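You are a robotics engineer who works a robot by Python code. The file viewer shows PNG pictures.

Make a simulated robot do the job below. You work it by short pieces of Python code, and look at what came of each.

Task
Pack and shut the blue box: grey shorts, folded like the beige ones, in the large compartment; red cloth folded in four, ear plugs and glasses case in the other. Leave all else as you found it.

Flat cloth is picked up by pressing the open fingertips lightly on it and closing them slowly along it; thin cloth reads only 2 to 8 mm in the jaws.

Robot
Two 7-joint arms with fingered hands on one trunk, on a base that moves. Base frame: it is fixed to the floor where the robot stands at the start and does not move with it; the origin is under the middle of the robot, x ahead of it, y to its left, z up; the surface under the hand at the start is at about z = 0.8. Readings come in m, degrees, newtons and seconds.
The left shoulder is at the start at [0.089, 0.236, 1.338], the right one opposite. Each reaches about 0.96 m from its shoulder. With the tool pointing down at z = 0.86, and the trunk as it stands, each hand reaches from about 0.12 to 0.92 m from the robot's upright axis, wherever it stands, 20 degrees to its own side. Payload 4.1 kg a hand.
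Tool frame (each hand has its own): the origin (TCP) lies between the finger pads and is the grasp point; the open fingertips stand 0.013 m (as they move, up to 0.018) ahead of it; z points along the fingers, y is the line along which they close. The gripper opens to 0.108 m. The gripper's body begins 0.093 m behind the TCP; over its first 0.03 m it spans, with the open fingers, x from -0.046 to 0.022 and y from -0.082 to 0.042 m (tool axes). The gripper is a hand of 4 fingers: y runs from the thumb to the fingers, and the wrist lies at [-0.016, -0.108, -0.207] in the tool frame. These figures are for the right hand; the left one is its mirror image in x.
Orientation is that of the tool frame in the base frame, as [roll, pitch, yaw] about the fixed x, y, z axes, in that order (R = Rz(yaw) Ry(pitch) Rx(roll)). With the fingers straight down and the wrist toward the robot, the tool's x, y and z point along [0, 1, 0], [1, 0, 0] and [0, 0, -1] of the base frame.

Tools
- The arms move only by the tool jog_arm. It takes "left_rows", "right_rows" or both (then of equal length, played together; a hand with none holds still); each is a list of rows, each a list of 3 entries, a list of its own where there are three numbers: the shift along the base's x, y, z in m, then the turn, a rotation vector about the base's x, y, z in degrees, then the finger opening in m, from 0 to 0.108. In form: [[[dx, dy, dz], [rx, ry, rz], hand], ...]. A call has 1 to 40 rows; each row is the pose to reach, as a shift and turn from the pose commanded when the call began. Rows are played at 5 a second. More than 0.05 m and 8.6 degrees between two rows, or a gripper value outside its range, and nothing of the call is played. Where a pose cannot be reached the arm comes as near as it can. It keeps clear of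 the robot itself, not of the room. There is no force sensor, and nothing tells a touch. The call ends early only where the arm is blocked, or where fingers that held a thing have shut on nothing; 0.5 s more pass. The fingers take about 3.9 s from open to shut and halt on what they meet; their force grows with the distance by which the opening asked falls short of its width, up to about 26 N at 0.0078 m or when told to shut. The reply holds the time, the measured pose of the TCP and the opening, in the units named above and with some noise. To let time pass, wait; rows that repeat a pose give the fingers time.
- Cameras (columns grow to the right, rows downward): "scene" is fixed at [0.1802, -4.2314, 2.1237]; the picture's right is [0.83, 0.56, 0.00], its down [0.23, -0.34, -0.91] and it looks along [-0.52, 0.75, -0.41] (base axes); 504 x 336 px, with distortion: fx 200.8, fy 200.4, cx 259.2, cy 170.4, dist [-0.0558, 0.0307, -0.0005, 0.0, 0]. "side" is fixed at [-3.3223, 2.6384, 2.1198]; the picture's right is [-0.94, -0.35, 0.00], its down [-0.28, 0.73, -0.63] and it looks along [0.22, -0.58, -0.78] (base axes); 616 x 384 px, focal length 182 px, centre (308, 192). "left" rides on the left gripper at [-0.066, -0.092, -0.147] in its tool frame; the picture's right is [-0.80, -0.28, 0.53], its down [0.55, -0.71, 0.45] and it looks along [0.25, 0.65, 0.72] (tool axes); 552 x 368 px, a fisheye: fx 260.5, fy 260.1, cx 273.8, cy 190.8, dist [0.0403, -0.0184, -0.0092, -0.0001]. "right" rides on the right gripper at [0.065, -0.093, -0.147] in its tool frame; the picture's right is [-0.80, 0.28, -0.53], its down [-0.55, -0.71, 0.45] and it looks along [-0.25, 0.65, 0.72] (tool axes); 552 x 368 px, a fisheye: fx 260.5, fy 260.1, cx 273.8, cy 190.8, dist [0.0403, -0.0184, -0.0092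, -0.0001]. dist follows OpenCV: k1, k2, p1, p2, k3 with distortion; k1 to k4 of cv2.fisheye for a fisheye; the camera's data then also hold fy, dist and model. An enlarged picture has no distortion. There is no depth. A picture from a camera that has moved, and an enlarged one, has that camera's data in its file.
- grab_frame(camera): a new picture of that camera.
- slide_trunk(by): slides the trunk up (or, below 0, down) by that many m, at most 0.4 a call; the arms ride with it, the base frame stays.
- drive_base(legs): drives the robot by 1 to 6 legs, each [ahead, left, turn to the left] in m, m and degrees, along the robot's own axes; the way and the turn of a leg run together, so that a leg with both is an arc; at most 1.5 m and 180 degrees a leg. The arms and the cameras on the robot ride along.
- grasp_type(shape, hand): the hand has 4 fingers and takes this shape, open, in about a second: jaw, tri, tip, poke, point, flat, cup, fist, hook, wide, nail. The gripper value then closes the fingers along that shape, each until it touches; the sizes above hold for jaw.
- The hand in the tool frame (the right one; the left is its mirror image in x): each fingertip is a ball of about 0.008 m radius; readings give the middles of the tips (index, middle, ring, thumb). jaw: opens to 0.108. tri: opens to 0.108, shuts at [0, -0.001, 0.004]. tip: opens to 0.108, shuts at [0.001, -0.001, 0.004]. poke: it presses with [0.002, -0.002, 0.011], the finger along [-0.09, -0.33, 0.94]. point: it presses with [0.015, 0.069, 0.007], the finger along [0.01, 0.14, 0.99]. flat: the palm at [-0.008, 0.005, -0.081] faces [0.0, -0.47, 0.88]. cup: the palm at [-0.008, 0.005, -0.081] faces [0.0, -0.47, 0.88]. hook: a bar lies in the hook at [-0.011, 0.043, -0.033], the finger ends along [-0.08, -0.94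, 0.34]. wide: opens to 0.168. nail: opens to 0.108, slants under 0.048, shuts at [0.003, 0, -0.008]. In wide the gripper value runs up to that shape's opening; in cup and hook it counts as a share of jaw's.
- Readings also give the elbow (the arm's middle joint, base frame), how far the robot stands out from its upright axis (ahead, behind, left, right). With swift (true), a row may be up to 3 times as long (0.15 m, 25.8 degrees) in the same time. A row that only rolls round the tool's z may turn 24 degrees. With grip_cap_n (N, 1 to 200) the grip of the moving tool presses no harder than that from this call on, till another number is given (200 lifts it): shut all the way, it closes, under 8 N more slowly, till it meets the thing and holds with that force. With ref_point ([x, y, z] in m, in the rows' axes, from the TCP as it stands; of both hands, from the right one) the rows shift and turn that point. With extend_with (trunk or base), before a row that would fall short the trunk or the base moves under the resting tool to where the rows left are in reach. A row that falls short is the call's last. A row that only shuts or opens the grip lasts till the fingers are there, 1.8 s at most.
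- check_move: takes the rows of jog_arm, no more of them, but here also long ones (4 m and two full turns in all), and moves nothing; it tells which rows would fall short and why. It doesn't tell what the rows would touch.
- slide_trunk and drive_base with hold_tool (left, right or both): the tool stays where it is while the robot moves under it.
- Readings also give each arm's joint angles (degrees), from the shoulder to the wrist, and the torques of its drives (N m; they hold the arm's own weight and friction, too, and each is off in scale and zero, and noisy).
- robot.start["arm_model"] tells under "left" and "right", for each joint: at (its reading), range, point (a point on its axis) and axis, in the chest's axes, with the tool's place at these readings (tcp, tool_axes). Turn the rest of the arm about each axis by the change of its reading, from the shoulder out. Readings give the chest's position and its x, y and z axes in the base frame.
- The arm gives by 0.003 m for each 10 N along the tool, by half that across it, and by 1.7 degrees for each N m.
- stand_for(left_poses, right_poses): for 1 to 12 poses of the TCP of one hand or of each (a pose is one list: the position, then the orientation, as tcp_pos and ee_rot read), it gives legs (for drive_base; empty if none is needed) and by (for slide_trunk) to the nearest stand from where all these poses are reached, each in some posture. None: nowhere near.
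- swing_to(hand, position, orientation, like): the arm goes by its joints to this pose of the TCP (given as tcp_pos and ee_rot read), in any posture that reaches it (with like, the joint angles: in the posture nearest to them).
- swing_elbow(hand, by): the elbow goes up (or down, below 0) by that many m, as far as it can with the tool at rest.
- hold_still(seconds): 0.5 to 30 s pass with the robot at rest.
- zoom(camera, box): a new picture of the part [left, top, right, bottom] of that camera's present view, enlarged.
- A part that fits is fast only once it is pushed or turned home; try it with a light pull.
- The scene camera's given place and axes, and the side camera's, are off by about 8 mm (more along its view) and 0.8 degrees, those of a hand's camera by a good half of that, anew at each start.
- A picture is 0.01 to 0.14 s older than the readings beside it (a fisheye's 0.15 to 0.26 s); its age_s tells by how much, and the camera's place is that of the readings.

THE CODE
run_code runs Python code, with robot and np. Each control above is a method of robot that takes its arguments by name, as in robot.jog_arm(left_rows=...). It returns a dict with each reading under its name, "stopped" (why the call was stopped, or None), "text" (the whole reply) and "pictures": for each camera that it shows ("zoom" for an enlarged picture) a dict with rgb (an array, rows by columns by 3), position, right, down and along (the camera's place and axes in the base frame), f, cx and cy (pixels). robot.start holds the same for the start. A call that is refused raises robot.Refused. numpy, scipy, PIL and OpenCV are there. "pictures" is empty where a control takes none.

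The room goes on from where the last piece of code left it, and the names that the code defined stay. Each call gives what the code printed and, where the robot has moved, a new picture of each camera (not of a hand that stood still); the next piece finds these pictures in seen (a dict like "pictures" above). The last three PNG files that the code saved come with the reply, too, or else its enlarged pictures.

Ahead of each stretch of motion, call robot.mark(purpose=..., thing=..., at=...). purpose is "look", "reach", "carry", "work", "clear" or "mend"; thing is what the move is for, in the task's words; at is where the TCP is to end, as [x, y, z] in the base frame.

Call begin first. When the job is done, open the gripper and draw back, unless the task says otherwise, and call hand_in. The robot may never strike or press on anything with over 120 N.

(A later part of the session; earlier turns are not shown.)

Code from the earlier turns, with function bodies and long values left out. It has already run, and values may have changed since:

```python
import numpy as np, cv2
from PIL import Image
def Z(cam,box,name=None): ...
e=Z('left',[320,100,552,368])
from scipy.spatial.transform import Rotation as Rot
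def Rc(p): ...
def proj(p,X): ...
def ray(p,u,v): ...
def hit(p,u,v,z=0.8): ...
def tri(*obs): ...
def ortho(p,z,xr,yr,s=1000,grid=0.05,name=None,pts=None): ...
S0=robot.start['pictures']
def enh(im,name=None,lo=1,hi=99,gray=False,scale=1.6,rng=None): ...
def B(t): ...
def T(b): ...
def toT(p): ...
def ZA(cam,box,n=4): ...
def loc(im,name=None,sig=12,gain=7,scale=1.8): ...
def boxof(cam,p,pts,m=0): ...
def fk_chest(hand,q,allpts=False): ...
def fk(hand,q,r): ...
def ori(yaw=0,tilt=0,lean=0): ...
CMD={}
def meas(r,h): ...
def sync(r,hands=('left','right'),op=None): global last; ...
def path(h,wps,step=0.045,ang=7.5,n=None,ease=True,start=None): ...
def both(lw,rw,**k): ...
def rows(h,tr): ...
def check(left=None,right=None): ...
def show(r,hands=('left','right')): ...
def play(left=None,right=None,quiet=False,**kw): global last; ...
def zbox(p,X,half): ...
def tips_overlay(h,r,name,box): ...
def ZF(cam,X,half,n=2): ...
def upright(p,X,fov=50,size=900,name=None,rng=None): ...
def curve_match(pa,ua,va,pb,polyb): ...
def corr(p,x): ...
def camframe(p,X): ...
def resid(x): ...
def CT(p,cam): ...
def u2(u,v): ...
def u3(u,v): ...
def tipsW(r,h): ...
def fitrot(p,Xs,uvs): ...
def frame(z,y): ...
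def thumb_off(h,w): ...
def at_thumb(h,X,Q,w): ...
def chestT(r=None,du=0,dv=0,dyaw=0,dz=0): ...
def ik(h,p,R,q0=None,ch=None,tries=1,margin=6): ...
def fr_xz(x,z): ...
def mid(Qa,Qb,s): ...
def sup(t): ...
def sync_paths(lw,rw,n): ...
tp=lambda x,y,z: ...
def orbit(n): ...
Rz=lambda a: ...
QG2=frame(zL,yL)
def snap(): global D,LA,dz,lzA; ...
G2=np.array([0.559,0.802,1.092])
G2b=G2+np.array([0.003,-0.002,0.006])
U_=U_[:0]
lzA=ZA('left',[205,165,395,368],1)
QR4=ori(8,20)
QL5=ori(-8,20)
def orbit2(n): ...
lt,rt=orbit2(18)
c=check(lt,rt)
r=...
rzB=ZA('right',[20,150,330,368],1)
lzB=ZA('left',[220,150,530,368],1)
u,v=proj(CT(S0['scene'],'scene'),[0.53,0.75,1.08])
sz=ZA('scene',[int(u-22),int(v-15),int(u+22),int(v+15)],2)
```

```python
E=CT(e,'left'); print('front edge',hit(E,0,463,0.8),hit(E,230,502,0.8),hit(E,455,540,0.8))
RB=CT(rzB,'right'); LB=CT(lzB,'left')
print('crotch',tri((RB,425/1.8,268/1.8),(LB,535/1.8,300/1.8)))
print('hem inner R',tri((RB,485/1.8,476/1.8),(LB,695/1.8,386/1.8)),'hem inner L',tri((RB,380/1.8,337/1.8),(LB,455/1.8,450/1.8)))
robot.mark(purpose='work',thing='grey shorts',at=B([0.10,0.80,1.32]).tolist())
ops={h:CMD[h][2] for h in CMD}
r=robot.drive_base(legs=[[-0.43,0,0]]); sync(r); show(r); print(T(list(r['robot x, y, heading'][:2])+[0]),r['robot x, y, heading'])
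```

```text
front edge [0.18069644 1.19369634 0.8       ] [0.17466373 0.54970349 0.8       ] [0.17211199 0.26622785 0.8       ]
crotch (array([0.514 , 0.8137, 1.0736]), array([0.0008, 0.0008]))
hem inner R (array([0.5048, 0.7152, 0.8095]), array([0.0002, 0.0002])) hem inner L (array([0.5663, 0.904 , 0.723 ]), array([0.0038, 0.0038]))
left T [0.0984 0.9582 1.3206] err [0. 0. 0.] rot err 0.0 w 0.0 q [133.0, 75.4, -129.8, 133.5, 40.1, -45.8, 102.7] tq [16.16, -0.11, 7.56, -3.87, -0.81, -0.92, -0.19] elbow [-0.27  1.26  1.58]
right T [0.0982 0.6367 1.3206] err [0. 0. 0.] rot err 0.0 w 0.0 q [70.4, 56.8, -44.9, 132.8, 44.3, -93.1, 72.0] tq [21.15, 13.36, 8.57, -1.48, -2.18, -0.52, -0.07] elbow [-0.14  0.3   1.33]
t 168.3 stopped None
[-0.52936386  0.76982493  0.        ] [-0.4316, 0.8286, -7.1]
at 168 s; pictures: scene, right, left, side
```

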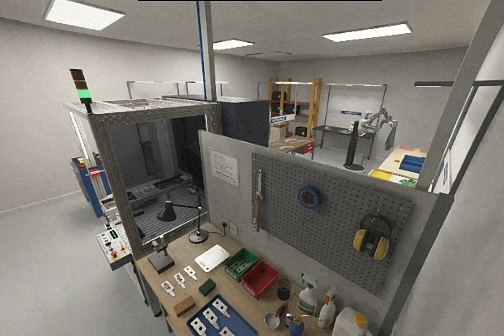

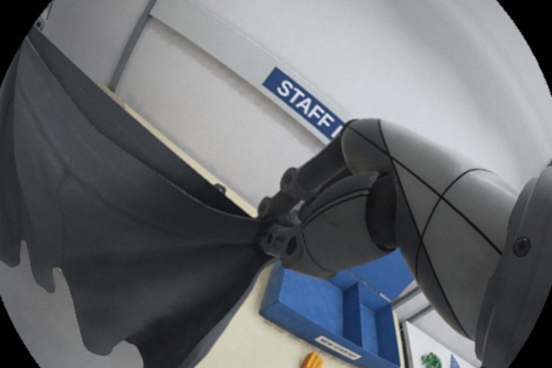

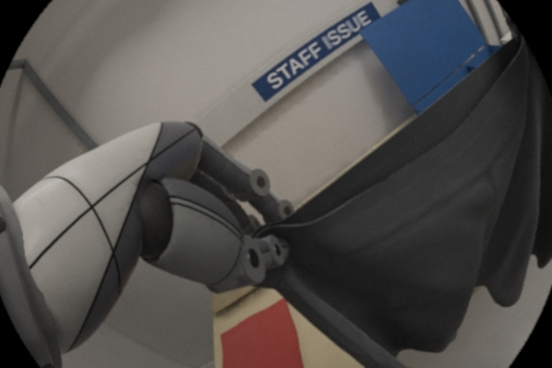

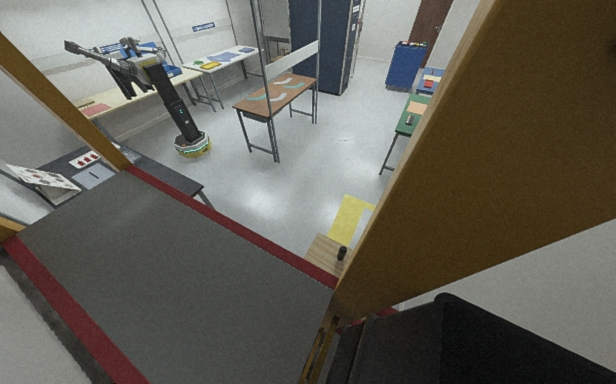

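```python
vL,vR=0.961,0.639
lt,rt=both([((0.09,vL,1.05),ori(-6,12),0),((0.11,vL,0.90),ori(-4,6),0),((0.18,vL,0.848),ori(0,2),0),((0.26,vL,0.836),ori(0,0),0)],
           [((0.09,vR,1.05),ori(6,12),0),((0.11,vR,0.90),ori(4,6),0),((0.18,vR,0.848),ori(0,2),0),((0.26,vR,0.836),ori(0,0),0)],step=0.035)
c=check(lt,rt); print(len(lt))
if 'every row' in c['text']:
    robot.mark(purpose='work',thing='grey shorts',at=B([0.66,0.80,0.83]).tolist())
    r=play(lt,rt)
    u,v=proj(CT(S0['side'],'side'),[0.2,0.8,0.7]); dz=ZA('side',[int(u-36),int(v-22),int(u+36),int(v+22)],1); enh(dz['rgb'],'o3.png',scale=1.6);
```

```text
CHECK every row is in reach
left fingertips at the last pose, as now bent (base frame): [[0.38, 0.905, 0.831], [0.383, 0.932, 0.831], [0.379, 0.949, 0.835], [0.374, 0.92, 0.835]]
right fingertips at the last pose, as now bent (base frame): [[0.347, 0.615, 0.831], [0.341, 0.591, 0.833], [0.333, 0.576, 0.836], [0.338, 0.606, 0.837]]
18
left T [0.259  0.9598 0.8356] err [-0.001  -0.0012 -0.0004] rot err 0.5 w 0.0 q [77.1, 32.4, -125.3, 66.6, 36.9, -24.7, 106.8] tq [25.34, 10.89, 5.86, -4.01, -0.31, -0.96, -0.06] elbow [-0.08  1.11  1.27]
right T [0.2586 0.6403 0.8365] err [-0.0014  0.0013  0.0005] rot err 0.3 w 0.0 q [52.7, 26.1, -69.6, 63.7, 27.7, -50.2, 65.4] tq [26.75, 13.86, 8.02, 2.6, -1.89, -0.19, 0.04] elbow [-0.13  0.44  1.13]
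t 176.5 stopped None
at 177 s; pictures: scene, right, left, side, o3.png
```

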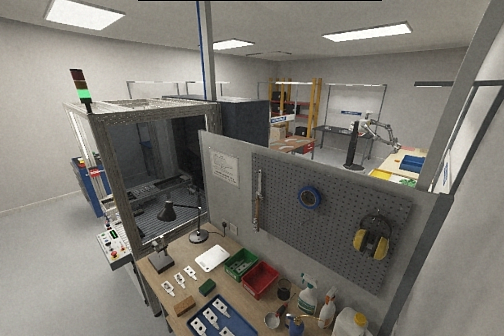

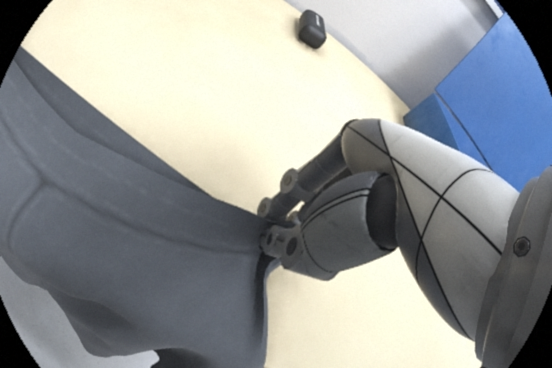

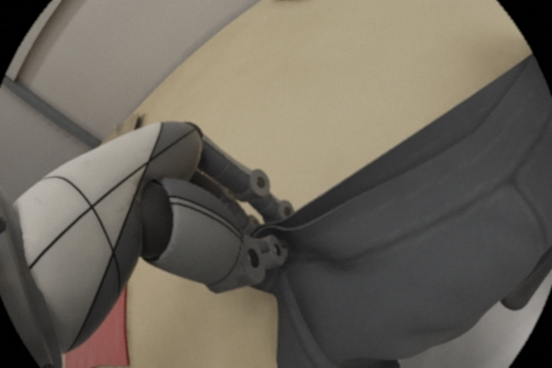

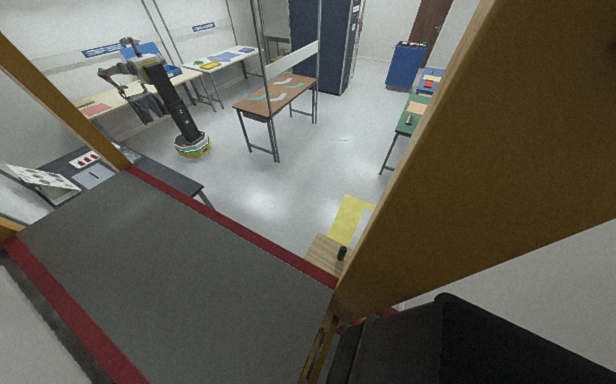

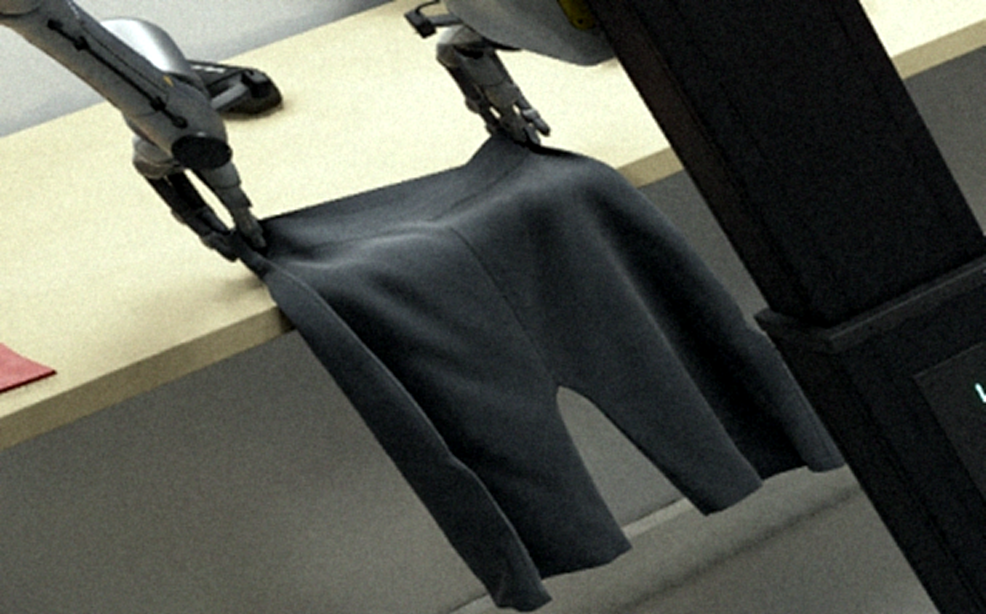

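```python
r=robot.drive_base(legs=[[0.39,0,0]]); sync(r); show(r); print(r['text'][:200]); print(T(list(r['robot x, y, heading'][:2])+[0]),r['robot x, y, heading'])
rzB=ZA('right',[0,150,330,368],1); lzB=ZA('left',[220,150,552,368],1)
i1=ortho(CT(lzB,'left'),0.806,(0.1,0.8),(0.42,1.25),s=1000); i2=ortho(CT(rzB,'right'),0.806,(0.1,0.8),(0.42,1.25),s=1000)
Image.fromarray(np.vstack([i1,i2])).save('o1.png')
u,v=proj(CT(S0['side'],'side'),[0.4,0.8,0.8]); dz=ZA('side',[int(u-36),int(v-22),int(u+36),int(v+22)],1); enh(dz['rgb'],'o3.png',scale=1.6)
u,v=proj(CT(S0['scene'],'scene'),[0.42,0.8,0.83]); sz=ZA('scene',[int(u-20),int(v-13),int(u+20),int(v+13)],2); enh(sz['f32'],'o2.png',scale=2);
```

```text
left T [0.6444 0.9609 0.8361] err [0. 0. 0.] rot err 0.0 w 0.0 q [77.0, 32.5, -125.0, 66.6, 36.2, -25.0, 107.1] tq [24.69, 11.09, 5.14, -3.62, -0.12, -1.01, -0.16] elbow [0.31 1.11 1.27]
right T [0.6446 0.6417 0.8372] err [0. 0. 0.] rot err 0.0 w 0.0 q [52.7, 26.1, -69.6, 63.6, 27.3, -50.0, 65.6] tq [25.65, 14.73, 7.22, 2.11, -1.81, -0.49, -0.22] elbow [0.25 0.44 1.13]
t 184.5 stopped None
time_s: 184.5
left_tcp_pos: [0.7567, 0.8752, 0.8361]
left_ee_rot: [-179.9, -0.3, 82.8]
left_gripper_width: 0.0
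left_shape: jaw
left_fingertips: [[-0.0082, 0.0124, 0.006], [0.0092, 0.0073, 0.0049], [0.
[-0.14478276  0.77462939  0.        ] [-0.0493, 0.7865, -7.0]
at 185 s; pictures: scene, right, left, side, o1.png, o3.png, o2.png
```

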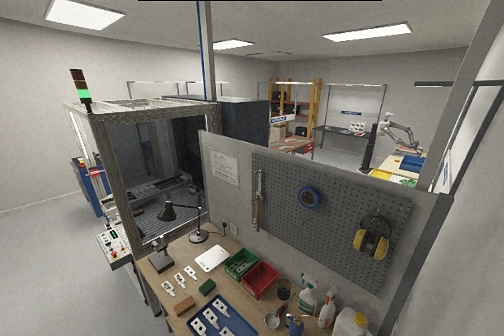

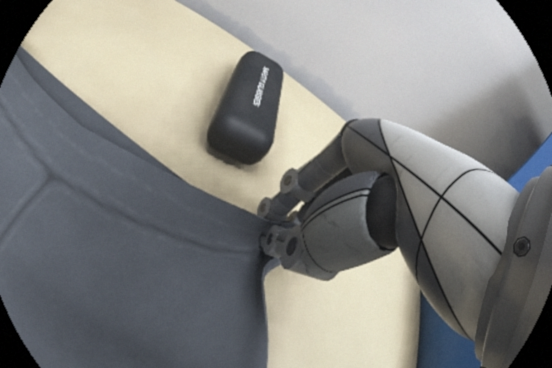

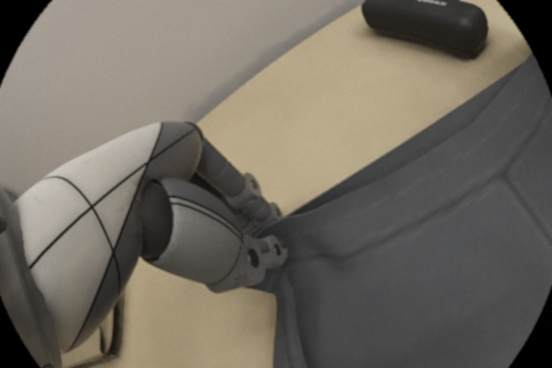

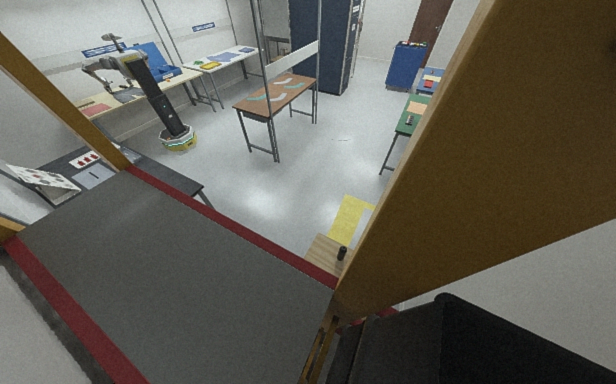

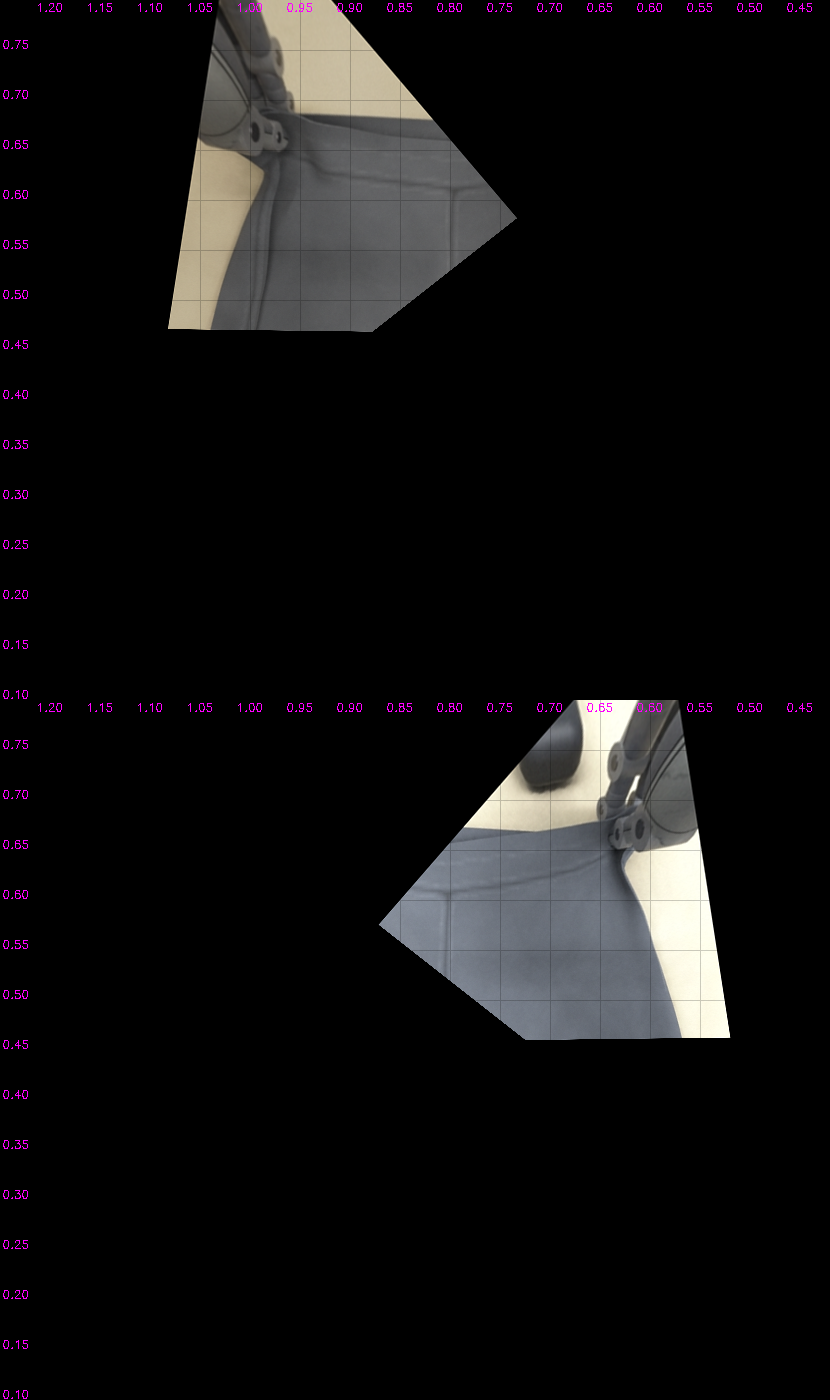

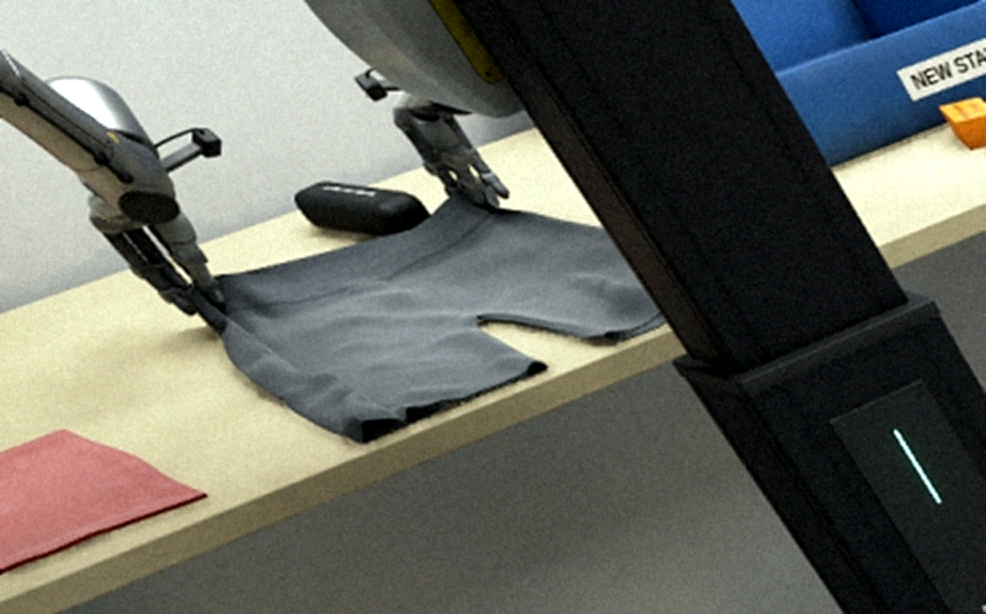

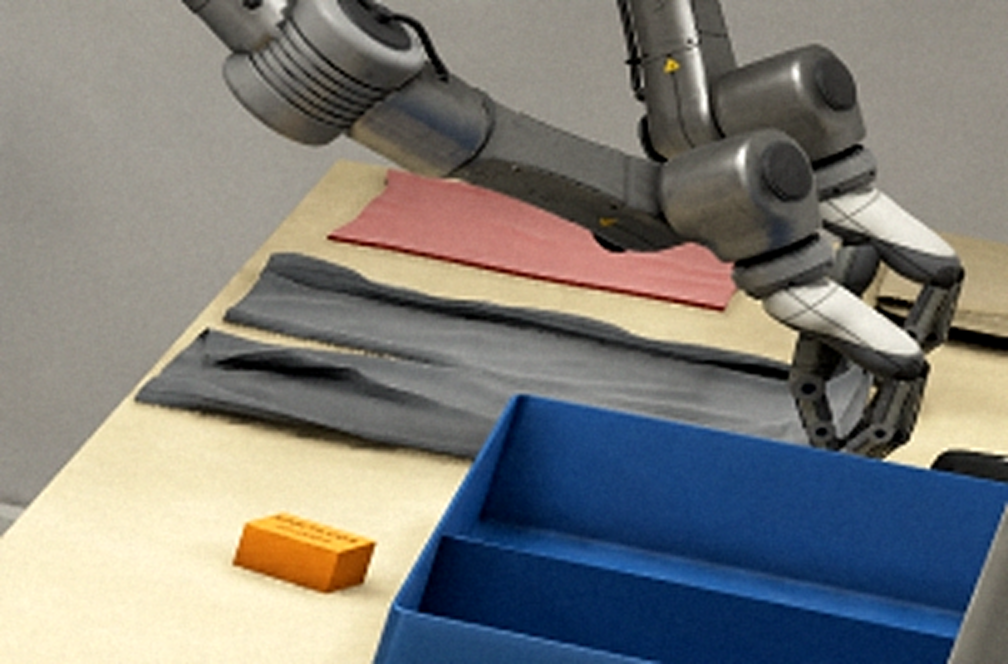

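```python
poses={'L0':('left',[0.625,0.975,0.815],ori(-95,0)),'Lm':('left',[0.625,0.80,0.95],ori(-85,0)),'L1':('left',[0.625,0.62,0.83],ori(-72,0)),
'R0':('right',[0.24,1.03,0.815],ori(76,0)),'Rm':('right',[0.24,0.80,1.0],ori(88,0)),'R1':('right',[0.24,0.51,0.83],ori(95,0))}
for du,dv,dyaw,dz_ in [(0,0,0,0),(0.08,0,0,-0.1),(0.08,0.0,-15,-0.1),(0.05,0.05,-25,-0.1),(0.1,-0.05,0,0)]:
    print('stand',du,dv,dyaw,dz_)
    for k,(h,P_,Q) in poses.items():
        q,e1,e2,el=ik(h,P_,Q,ch=chestT(du=du,dv=dv,dyaw=dyaw,dz=dz_),tries=1,margin=4); print('  ',k,q,float(e1),float(e2),el)
```

```text
stand 0 0 0 0
   L0 [  66.   22. -143.   14.   21.   65.   57.] 0.035 5.0 [0.29 1.07 1.17]
   Lm [  77.   15. -114.   17.  -12.   61.   88.] 0.0 0.0 [0.32 1.   1.23]
   L1 [ 70.  -7. -64.  21.  91. -40. -47.] 0.037 4.2 [0.27 0.87 1.19]
   R0 [ 46.   3. -88.  91.  26. -52.  30.] 0.0 0.0 [0.2  0.58 1.05]
   Rm [ 50.  40. -71. 139.  52. -64.  15.] 0.0 0.0 [0.23 0.35 1.15]
   R1 [ 20.  69. -57. 123.  83. -46. -53.] 0.0 0.0 [0.04 0.19 1.19]
stand 0.08 0 0 -0.1
   L0 [  71.   43. -103.   49.  -26.   57.   75.] 0.0 0.0 [0.36 1.18 1.16]
   Lm [  90.   39. -110.   67.  -25.   41.  105.] 0.0 0.0 [0.39 1.12 1.27]
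   L1 [ 72.  13. -78.  65.  81. -41.  -9.] 0.0 0.0 [0.39 0.98 1.12]
   R0 [ 57.   3. -94. 111.  24. -65.  51.] 0.0 0.0 [0.33 0.6  1.01]
   Rm [  37.    9.  -40.  140.   62. -111.   10.] 0.058 6.9 [0.26 0.53 0.93]
   R1 [ -10.   27.    5.  140.   75. -111.  -56.] 0.014 1.9 [-0.03  0.36  0.89]
stand 0.08 0.0 -15 -0.1
   L0 [ 57.  66. -91.  66. -33.  51.  79.] 0.0 0.0 [0.38 1.21 1.17]
   Lm [  84.   62. -105.   82.  -37.   37.  113.] 0.0 0.0 [0.43 1.15 1.28]
   L1 [  80.   37. -103.   86.   74.  -21.   20.] 0.0 0.0 [0.47 1.   1.2 ]
   R0 [ 60.  -9. -96. 103.  31. -60.  43.] 0.0 0.0 [0.27 0.58 1.02]
   Rm [  38.    1.  -47.  140.   59. -111.    6.] 0.016 1.8 [0.2  0.51 0.93]
   R1 [ 35.  68. -62. 138.  84. -55. -44.] 0.0 0.0 [0.03 0.17 1.11]
stand 0.05 0.05 -25 -0.1
   L0 [ 49.  73. -83.  68. -34.  49.  82.] 0.0 0.0 [0.39 1.23 1.17]
   Lm [  81.   70. -104.   82.  -37.   35.  116.] 0.0 0.0 [0.44 1.15 1.28]
   L1 [ 73.  43. -94.  84.  73. -26.  19.] 0.0 0.0 [0.47 1.01 1.18]
   R0 [ 61.  -9. -95. 103.  38. -56.  31.] 0.0 0.0 [0.21 0.58 1.02]
   Rm [ 76.  29. -74. 138.  75. -58.  11.] 0.0 0.0 [0.2  0.35 1.18]
   R1 [ 53.  60. -73. 123.  99. -56. -57.] 0.0 0.0 [-0.    0.22  1.14]
stand 0.1 -0.05 0 0
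   L0 [ 58.  38. -95.  34. -30.  62.  65.] 0.0 0.0 [0.36 1.12 1.18]
   Lm [  78.   41. -105.   66.  -33.   39.  100.] 0.0 0.0 [0.4  1.11 1.3 ]
   L1 [ 60.  13. -75.  63.  73. -39. -16.] 0.0 0.0 [0.38 0.96 1.14]
   R0 [ 40.  -6. -94.  90.  16. -58.  39.] 0.0 0.0 [0.26 0.58 1.03]
   Rm [   9.   -2.  -54.  140.   25. -111.  -13.] 0.013 0.5 [0.11 0.53 0.95]
   R1 [ 18.  72. -73. 137.  54. -36. -30.] 0.0 0.0 [0.12 0.14 1.19]
at 185 s; pictures: none, as the robot has not moved
```

```python
poses['Rm']=('right',[0.24,0.80,0.97],ori(88,0))
for du,dv,dyaw,dz_ in [(0,0,0,-0.13),(0,0,0,-0.18)]:
    print('stand',du,dv,dyaw,dz_)
    for k,(h,P_,Q) in poses.items():
        q,e1,e2,el=ik(h,P_,Q,ch=chestT(du=du,dv=dv,dyaw=dyaw,dz=dz_),tries=2,margin=4); print('  ',k,q,float(e1),float(e2),el)
```

```text
stand 0 0 0 -0.13
   L0 [  75.   25. -143.   14.   18.   76.   65.] 0.007 1.0 [0.31 1.08 1.1 ]
   Lm [ 85.  26. -94.  33. -35.  64. 103.] 0.0 0.0 [0.33 1.05 1.19]
   L1 [ 80.  -5. -58.  21.  91. -52. -43.] 0.006 0.8 [0.29 0.86 1.12]
   R0 [ 65.   7. -89. 107.  35. -58.  46.] 0.0 0.0 [0.28 0.58 1.03]
   Rm [ 119.   43. -132.  130.  -21.   -5.  118.] 0.0 0.0 [0.27 0.45 1.41]
   R1 [ 36.  82. -66. 115. -67.  45. 104.] 0.0 0.0 [0.06 0.17 1.16]
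stand 0 0 0 -0.18
   L0 [  79.   27. -141.   16.   15.   79.   67.] 0.0 0.0 [0.32 1.08 1.08]
   Lm [ 89.  28. -94.  35. -35.  66. 105.] 0.0 0.0 [0.33 1.05 1.17]
   L1 [  88.   -1. -143.   14.   15.   50.  110.] 0.004 0.6 [0.31 0.89 1.09]
   R0 [ 74.   9. -88. 112.  40. -59.  51.] 0.0 0.0 [0.31 0.59 1.03]
   Rm [ 125.   46. -130.  129.  -29.    3.  131.] 0.0 0.0 [0.24 0.44 1.4 ]
   R1 [ 41.  87. -66. 119. -64.  47. 107.] 0.0 0.0 [0.06 0.17 1.15]
at 185 s; pictures: none, as the robot has not moved
```

```python
for du,dv,dyaw,dz_ in [(0.08,0,0,0),(0.08,0,-10,0)]:
    print('stand',du,dv,dyaw,dz_)
    for k,(h,P_,Q) in poses.items():
        q,e1,e2,el=ik(h,P_,Q,ch=chestT(du=du,dv=dv,dyaw=dyaw,dz=dz_),tries=1,margin=4); print('  ',k,q,float(e1),float(e2),el)
```

```text
stand 0.08 0 0 0
   L0 [ 60.  30. -98.  27. -28.  63.  66.] 0.0 0.0 [0.35 1.12 1.17]
   Lm [  80.   33. -107.   59.  -28.   39.  100.] 0.0 0.0 [0.4  1.1  1.29]
   L1 [ 65.   2. -73.  45.  82. -39. -26.] 0.0 0.0 [0.36 0.93 1.16]
   R0 [ 38.   1. -91.  98.  16. -60.  34.] 0.0 0.0 [0.24 0.58 1.02]
   Rm [   3.   -0.  -44.  140.   28. -111.  -25.] 0.014 0.6 [0.05 0.56 0.94]
   R1 [ 11.  75. -60. 133.  71. -39. -47.] 0.0 0.0 [0.07 0.17 1.21]
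stand 0.08 0 -10 0
   L0 [ 53.  48. -90.  46. -32.  55.  70.] 0.0 0.0 [0.37 1.17 1.19]
   Lm [  78.   49. -109.   72.  -27.   32.  101.] 0.0 0.0 [0.43 1.12 1.32]
   L1 [ 59.  20. -76.  65.  71. -36.  -7.] 0.0 0.0 [0.4  0.98 1.15]
   R0 [ 39.  -6. -94.  93.  20. -57.  28.] 0.0 0.0 [0.2  0.58 1.02]
   Rm [ 47.  29. -80. 140.  42. -68.  16.] 0.0 0.0 [0.24 0.36 1.1 ]
   R1 [ 23.  65. -65. 129.  75. -48. -50.] 0.0 0.0 [0.04 0.18 1.17]
at 185 s; pictures: none, as the robot has not moved
```

```python
robot.mark(purpose='work',thing='grey shorts',at=B([0.66,0.80,0.826]).tolist())
r=robot.drive_base(legs=[[0.08,0,-10]],hold_tool='both'); show(r); sync(r); print(T(list(r['robot x, y, heading'][:2])+[0]),r['robot x, y, heading'])
Q0=ori(0,0)
def rel(h,v): return [[np.array([0.652,v,0.828]),Q0,0.0],[np.array([0.656,v,0.824]),Q0,0.006],[np.array([0.661,v,0.823]),Q0,0.014],[np.array([0.664,v,0.823]),Q0,0.022],[np.array([0.667,v,0.824]),Q0,0.030],[np.array([0.668,v,0.827]),Q0,0.034]]
lt=rel('left',0.962); rt=rel('right',0.640)
lt2=path('left',[((0.668,0.965,0.885),Q0,0.036),((0.63,0.99,0.97),ori(-50,0),0.04)],start=lt[-1],n=12)
rt2=path('right',[((0.668,0.638,0.885),Q0,0.036),((0.55,0.66,1.0),ori(15,0),0.04),((0.40,0.72,1.07),ori(35,0),0.04)],start=rt[-1],n=12)
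c=check(lt+lt2,rt+rt2)
if 'every row' in c['text']:
    robot.mark(purpose='clear',thing='grey shorts',at=B([0.40,0.72,1.07]).tolist())
    r=play(lt+lt2,rt+rt2)
```

```text
left T [0.6434 0.9597 0.8359] err [-0.001  -0.0012 -0.0002] rot err 0.4 w 0.0 q [70.3, 55.7, -120.3, 93.6, 13.9, -39.3, 122.1] tq [20.47, 10.96, 6.58, -0.52, -0.35, -0.92, -0.06] elbow [0.39 1.17 1.29]
right T [0.6436 0.6419 0.8383] err [-0.001   0.0002  0.0011] rot err 0.3 w 0.0 q [51.6, 19.5, -72.4, 73.0, 21.1, -56.8, 68.3] tq [25.2, 8.16, 7.04, 4.81, -1.83, -0.24, -0.09] elbow [0.27 0.41 1.11]
t 187.4 stopped None
[-0.06635981  0.76692935  0.        ] [0.0276, 0.7693, -16.7]
CHECK every row is in reach
left fingertips at the last pose, as now bent (base frame): [[0.746, 0.89, 0.964], [0.758, 0.904, 0.965], [0.769, 0.919, 0.969], [0.744, 0.905, 0.969]]
right fingertips at the last pose, as now bent (base frame): [[0.486, 0.681, 1.065], [0.495, 0.659, 1.067], [0.497, 0.642, 1.071], [0.486, 0.67, 1.071]]
left T [0.6303 0.9898 0.9707] err [ 0.0003 -0.0002  0.0007] rot err 0.1 w 0.0405 q [86.5, 71.3, -129.8, 95.2, 8.3, 6.2, 86.0] tq [20.08, 6.33, 8.05, -1.01, 0.27, 0.09, 0.01] elbow [0.35 1.23 1.4 ]
right T [0.4001 0.7199 1.0701] err [ 0.0001 -0.0001  0.0001] rot err 0.3 w 0.0396 q [59.6, 37.0, -69.6, 137.6, 37.6, -82.3, 61.8] tq [20.06, 6.49, 7.93, 4.59, -1.75, 0.66, 0.0] elbow [0.27 0.31 1.2 ]
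t 192.3 stopped None
at 192 s; pictures: scene, right, left, side
```

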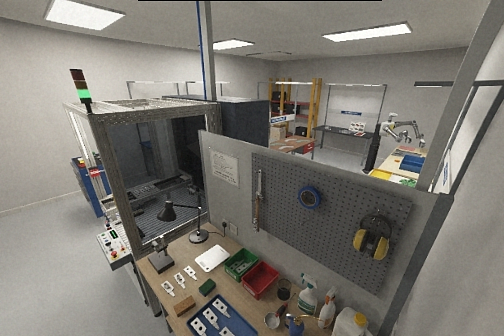

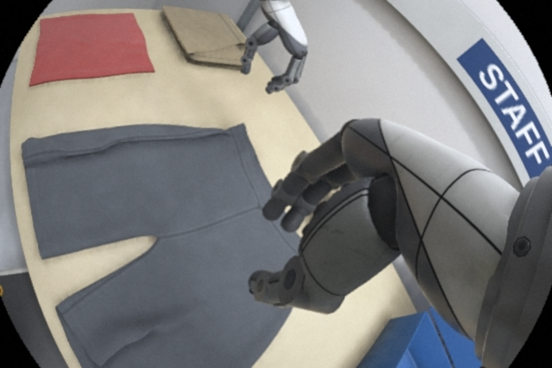

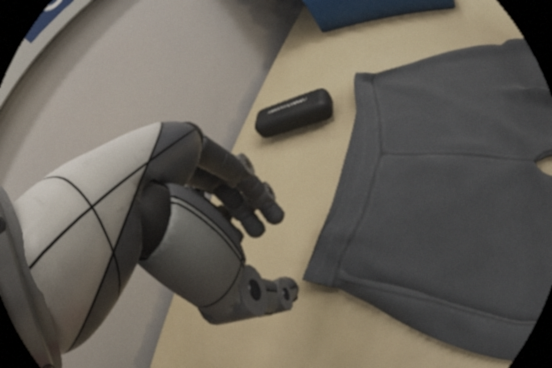

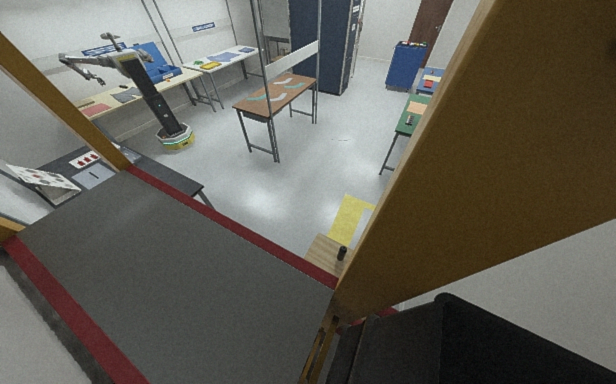

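```python
def mosaic(cam,z,xr,yr,s=1400,boxes=None,n=2,grid=0.05,name=None,rng=None,pts=None):
    """top-down view from several enlarged pictures of one camera"""
    full=robot.grab_frame(camera=cam)['pictures'][cam]
    ps=[full]+[ZA(cam,b,n) for b in (boxes or [])]
    out=None
    for p in ps:
        q=CT(p,cam); im=ortho(q,z,xr,yr,s=s,grid=0).astype(np.float32)
        m=ortho({**q,'rgb':np.pad(np.full((q['rgb'].shape[0]-8,q['rgb'].shape[1]-8,3),255,np.uint8),((4,4),(4,4),(0,0)))},z,xr,yr,s=s,grid=0)[...,0]>250
        if out is None: out=im
        else:
            both_=m&(out.sum(2)>30)
            if both_.sum()>100: im*=np.median(out[both_].mean(1))/np.median(im[both_].mean(1))
            out[m]=im[m]
    if rng: out=np.repeat(np.clip((out.mean(2,keepdims=True)-rng[0])/(rng[1]-rng[0]),0,1)*255,3,2)
    im=np.clip(out,0,255).astype(np.uint8).copy(); H,W=im.shape[:2]; ov=im.copy()
    xs=np.arange(np.ceil(xr[0]/grid)*grid,xr[1],grid); ys=np.arange(np.ceil(yr[0]/grid)*grid,yr[1],grid)
    for x in xs: cv2.line(ov,(0,int(round((xr[1]-x)*s))),(W,int(round((xr[1]-x)*s))),(0,0,255),1)
    for y in ys: cv2.line(ov,(int(round((yr[1]-y)*s)),0),(int(round((yr[1]-y)*s)),H),(0,0,255),1)
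    im=cv2.addWeighted(im,0.8,ov,0.2,0)
    for x in xs: cv2.putText(im,'%.2f'%x,(2,int(round((xr[1]-x)*s))-2),0,0.4,(255,0,255),1)
    for y in ys: cv2.putText(im,'%.2f'%y,(int(round((yr[1]-y)*s))-14,11),0,0.4,(255,0,255),1)
    if pts is not None:
        for q in pts: cv2.circle(im,(int((yr[1]-q[1])*s),int((xr[1]-q[0])*s)),4,(0,255,0),1)
    if name: Image.fromarray(im).save(name)
    return im,ps
im,psR=mosaic('right',0.805,(0.13,0.74),(0.44,1.16),boxes=[[10,220,320,368],[5,100,300,280],[5,110,130,270]],name='o1.png',rng=(30,190))
im,psL=mosaic('left',0.805,(0.13,0.74),(0.44,1.16),boxes=[[330,20,552,220],[290,130,552,368]],name='o2.png',rng=(15,140))
zz=ZA('right',[10,110,130,190],3); enh(zz['rgb'],'o3.png',gray=True,rng=(30,170),scale=1.8);
```

```text
at 192 s; pictures: o1.png, o2.png, o3.png
```

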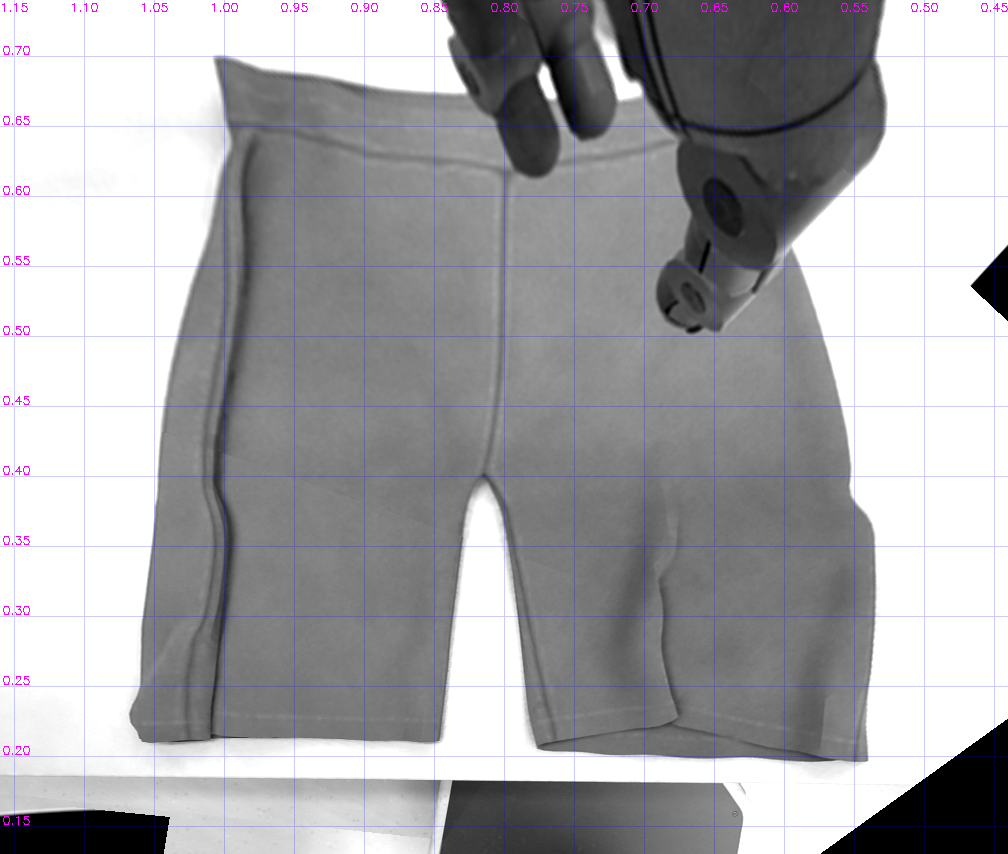

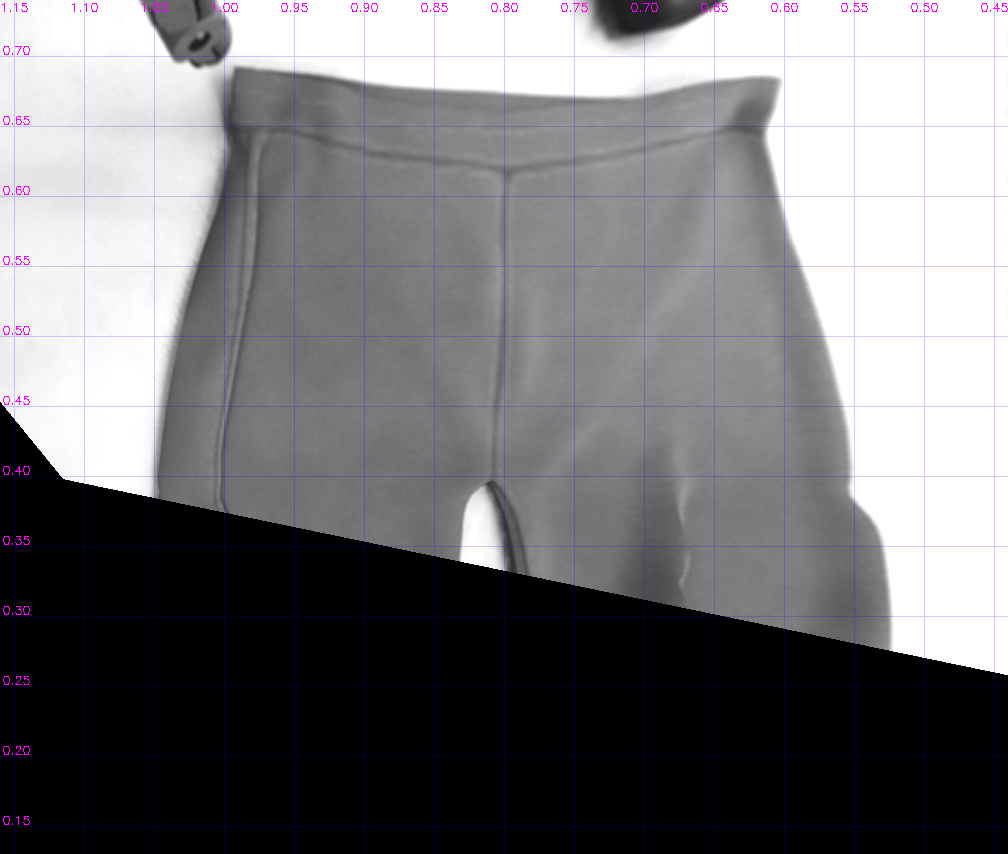

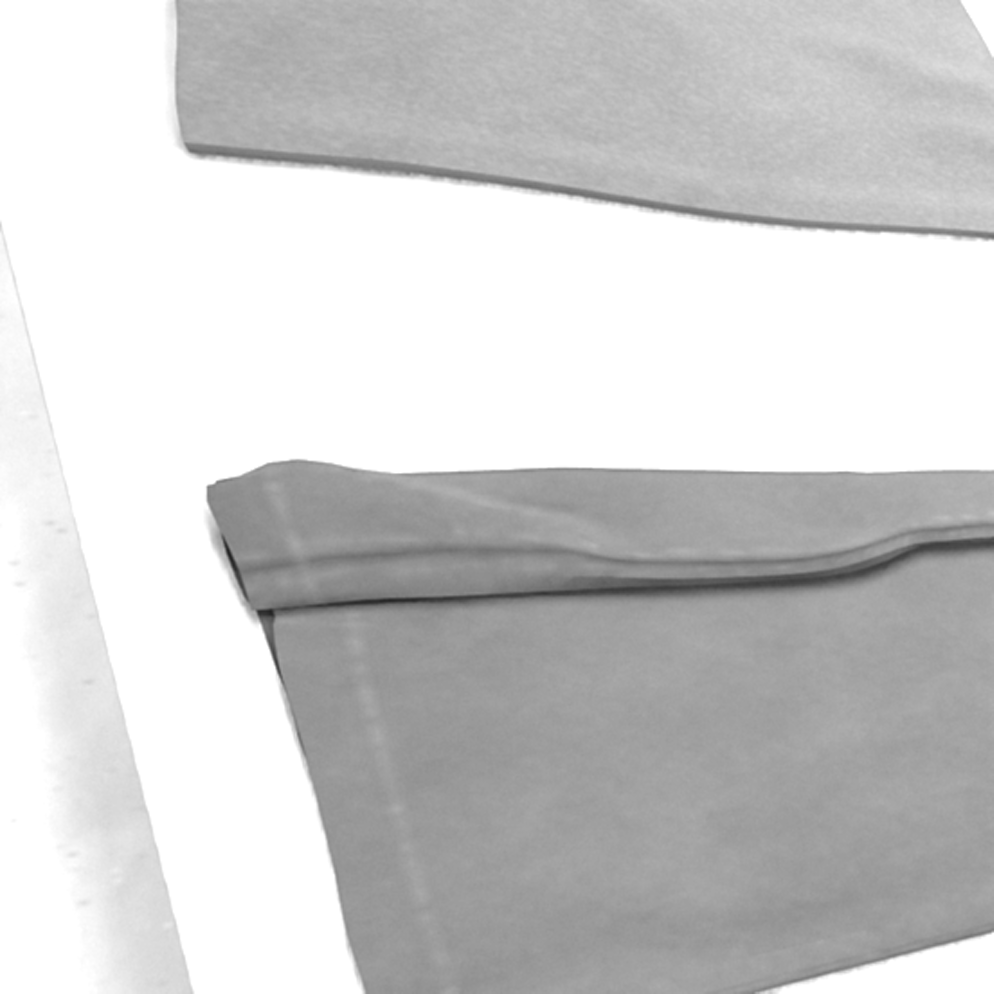

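```python
QLa=ori(-90,0); QRa=ori(84,0)
lt,rt=both([((0.66,0.979,0.875),QLa,0.048)],[((0.29,0.92,0.97),ori(68,0),0.042),((0.232,1.02,0.875),QRa,0.042)],step=0.04)
c=check(lt,rt)
if 'every row' in c['text']:
    robot.mark(purpose='reach',thing='grey shorts',at=B([0.232,1.02,0.815]).tolist())
    r=play(lt,rt)
    SR=robot.grab_frame(camera='right')['pictures']['right']; SL=robot.grab_frame(camera='left')['pictures']['left']
    z1=ZA('right',zbox(SR,[0.24,1.03,0.81],70),3); enh(z1['rgb'],'o1.png',gray=True,rng=(20,180),scale=1.8)
    z2=ZA('left',zbox(SL,[0.66,0.98,0.81],70),3); enh(z2['rgb'],'o2.png',gray=True,rng=(10,140),scale=1.8)
    i1=ortho(CT(z1,'right'),0.815,(0.19,0.33),(0.95,1.09),s=4000,grid=0.02); i2=ortho(CT(zz,'right'),0.815,(0.19,0.33),(0.95,1.09),s=4000,grid=0.02)
    Image.fromarray(np.hstack([i1,i2])).save('o3.png')
```

```text
CHECK every row is in reach
left fingertips at the last pose, as now bent (base frame): [[0.762, 0.864, 0.871], [0.781, 0.862, 0.871], [0.798, 0.859, 0.875], [0.78, 0.918, 0.872]]
right fingertips at the last pose, as now bent (base frame): [[0.353, 1.012, 0.872], [0.37, 1.009, 0.872], [0.388, 1.005, 0.876], [0.35, 0.956, 0.873]]
left T [0.6595 0.9777 0.8754] err [-0.0005 -0.0013  0.0004] rot err 0.2 w 0.0476 q [72.7, 51.8, -126.8, 55.6, 5.1, 47.8, 60.3] tq [23.34, 9.8, 5.39, -3.21, 0.92, 0.62, 0.01] elbow [0.41 1.15 1.29]
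right T [0.2311 1.0201 0.8755] err [-0.0009  0.0001  0.0005] rot err 0.1 w 0.0421 q [57.0, -4.3, -98.1, 102.5, 30.4, -54.8, 36.3] tq [15.11, -6.48, 7.9, 6.1, -1.58, 1.17, 0.04] elbow [0.28 0.57 1.1 ]
t 194.8 stopped None
at 195 s; pictures: scene, right, left, side, o1.png, o2.png, o3.png
```

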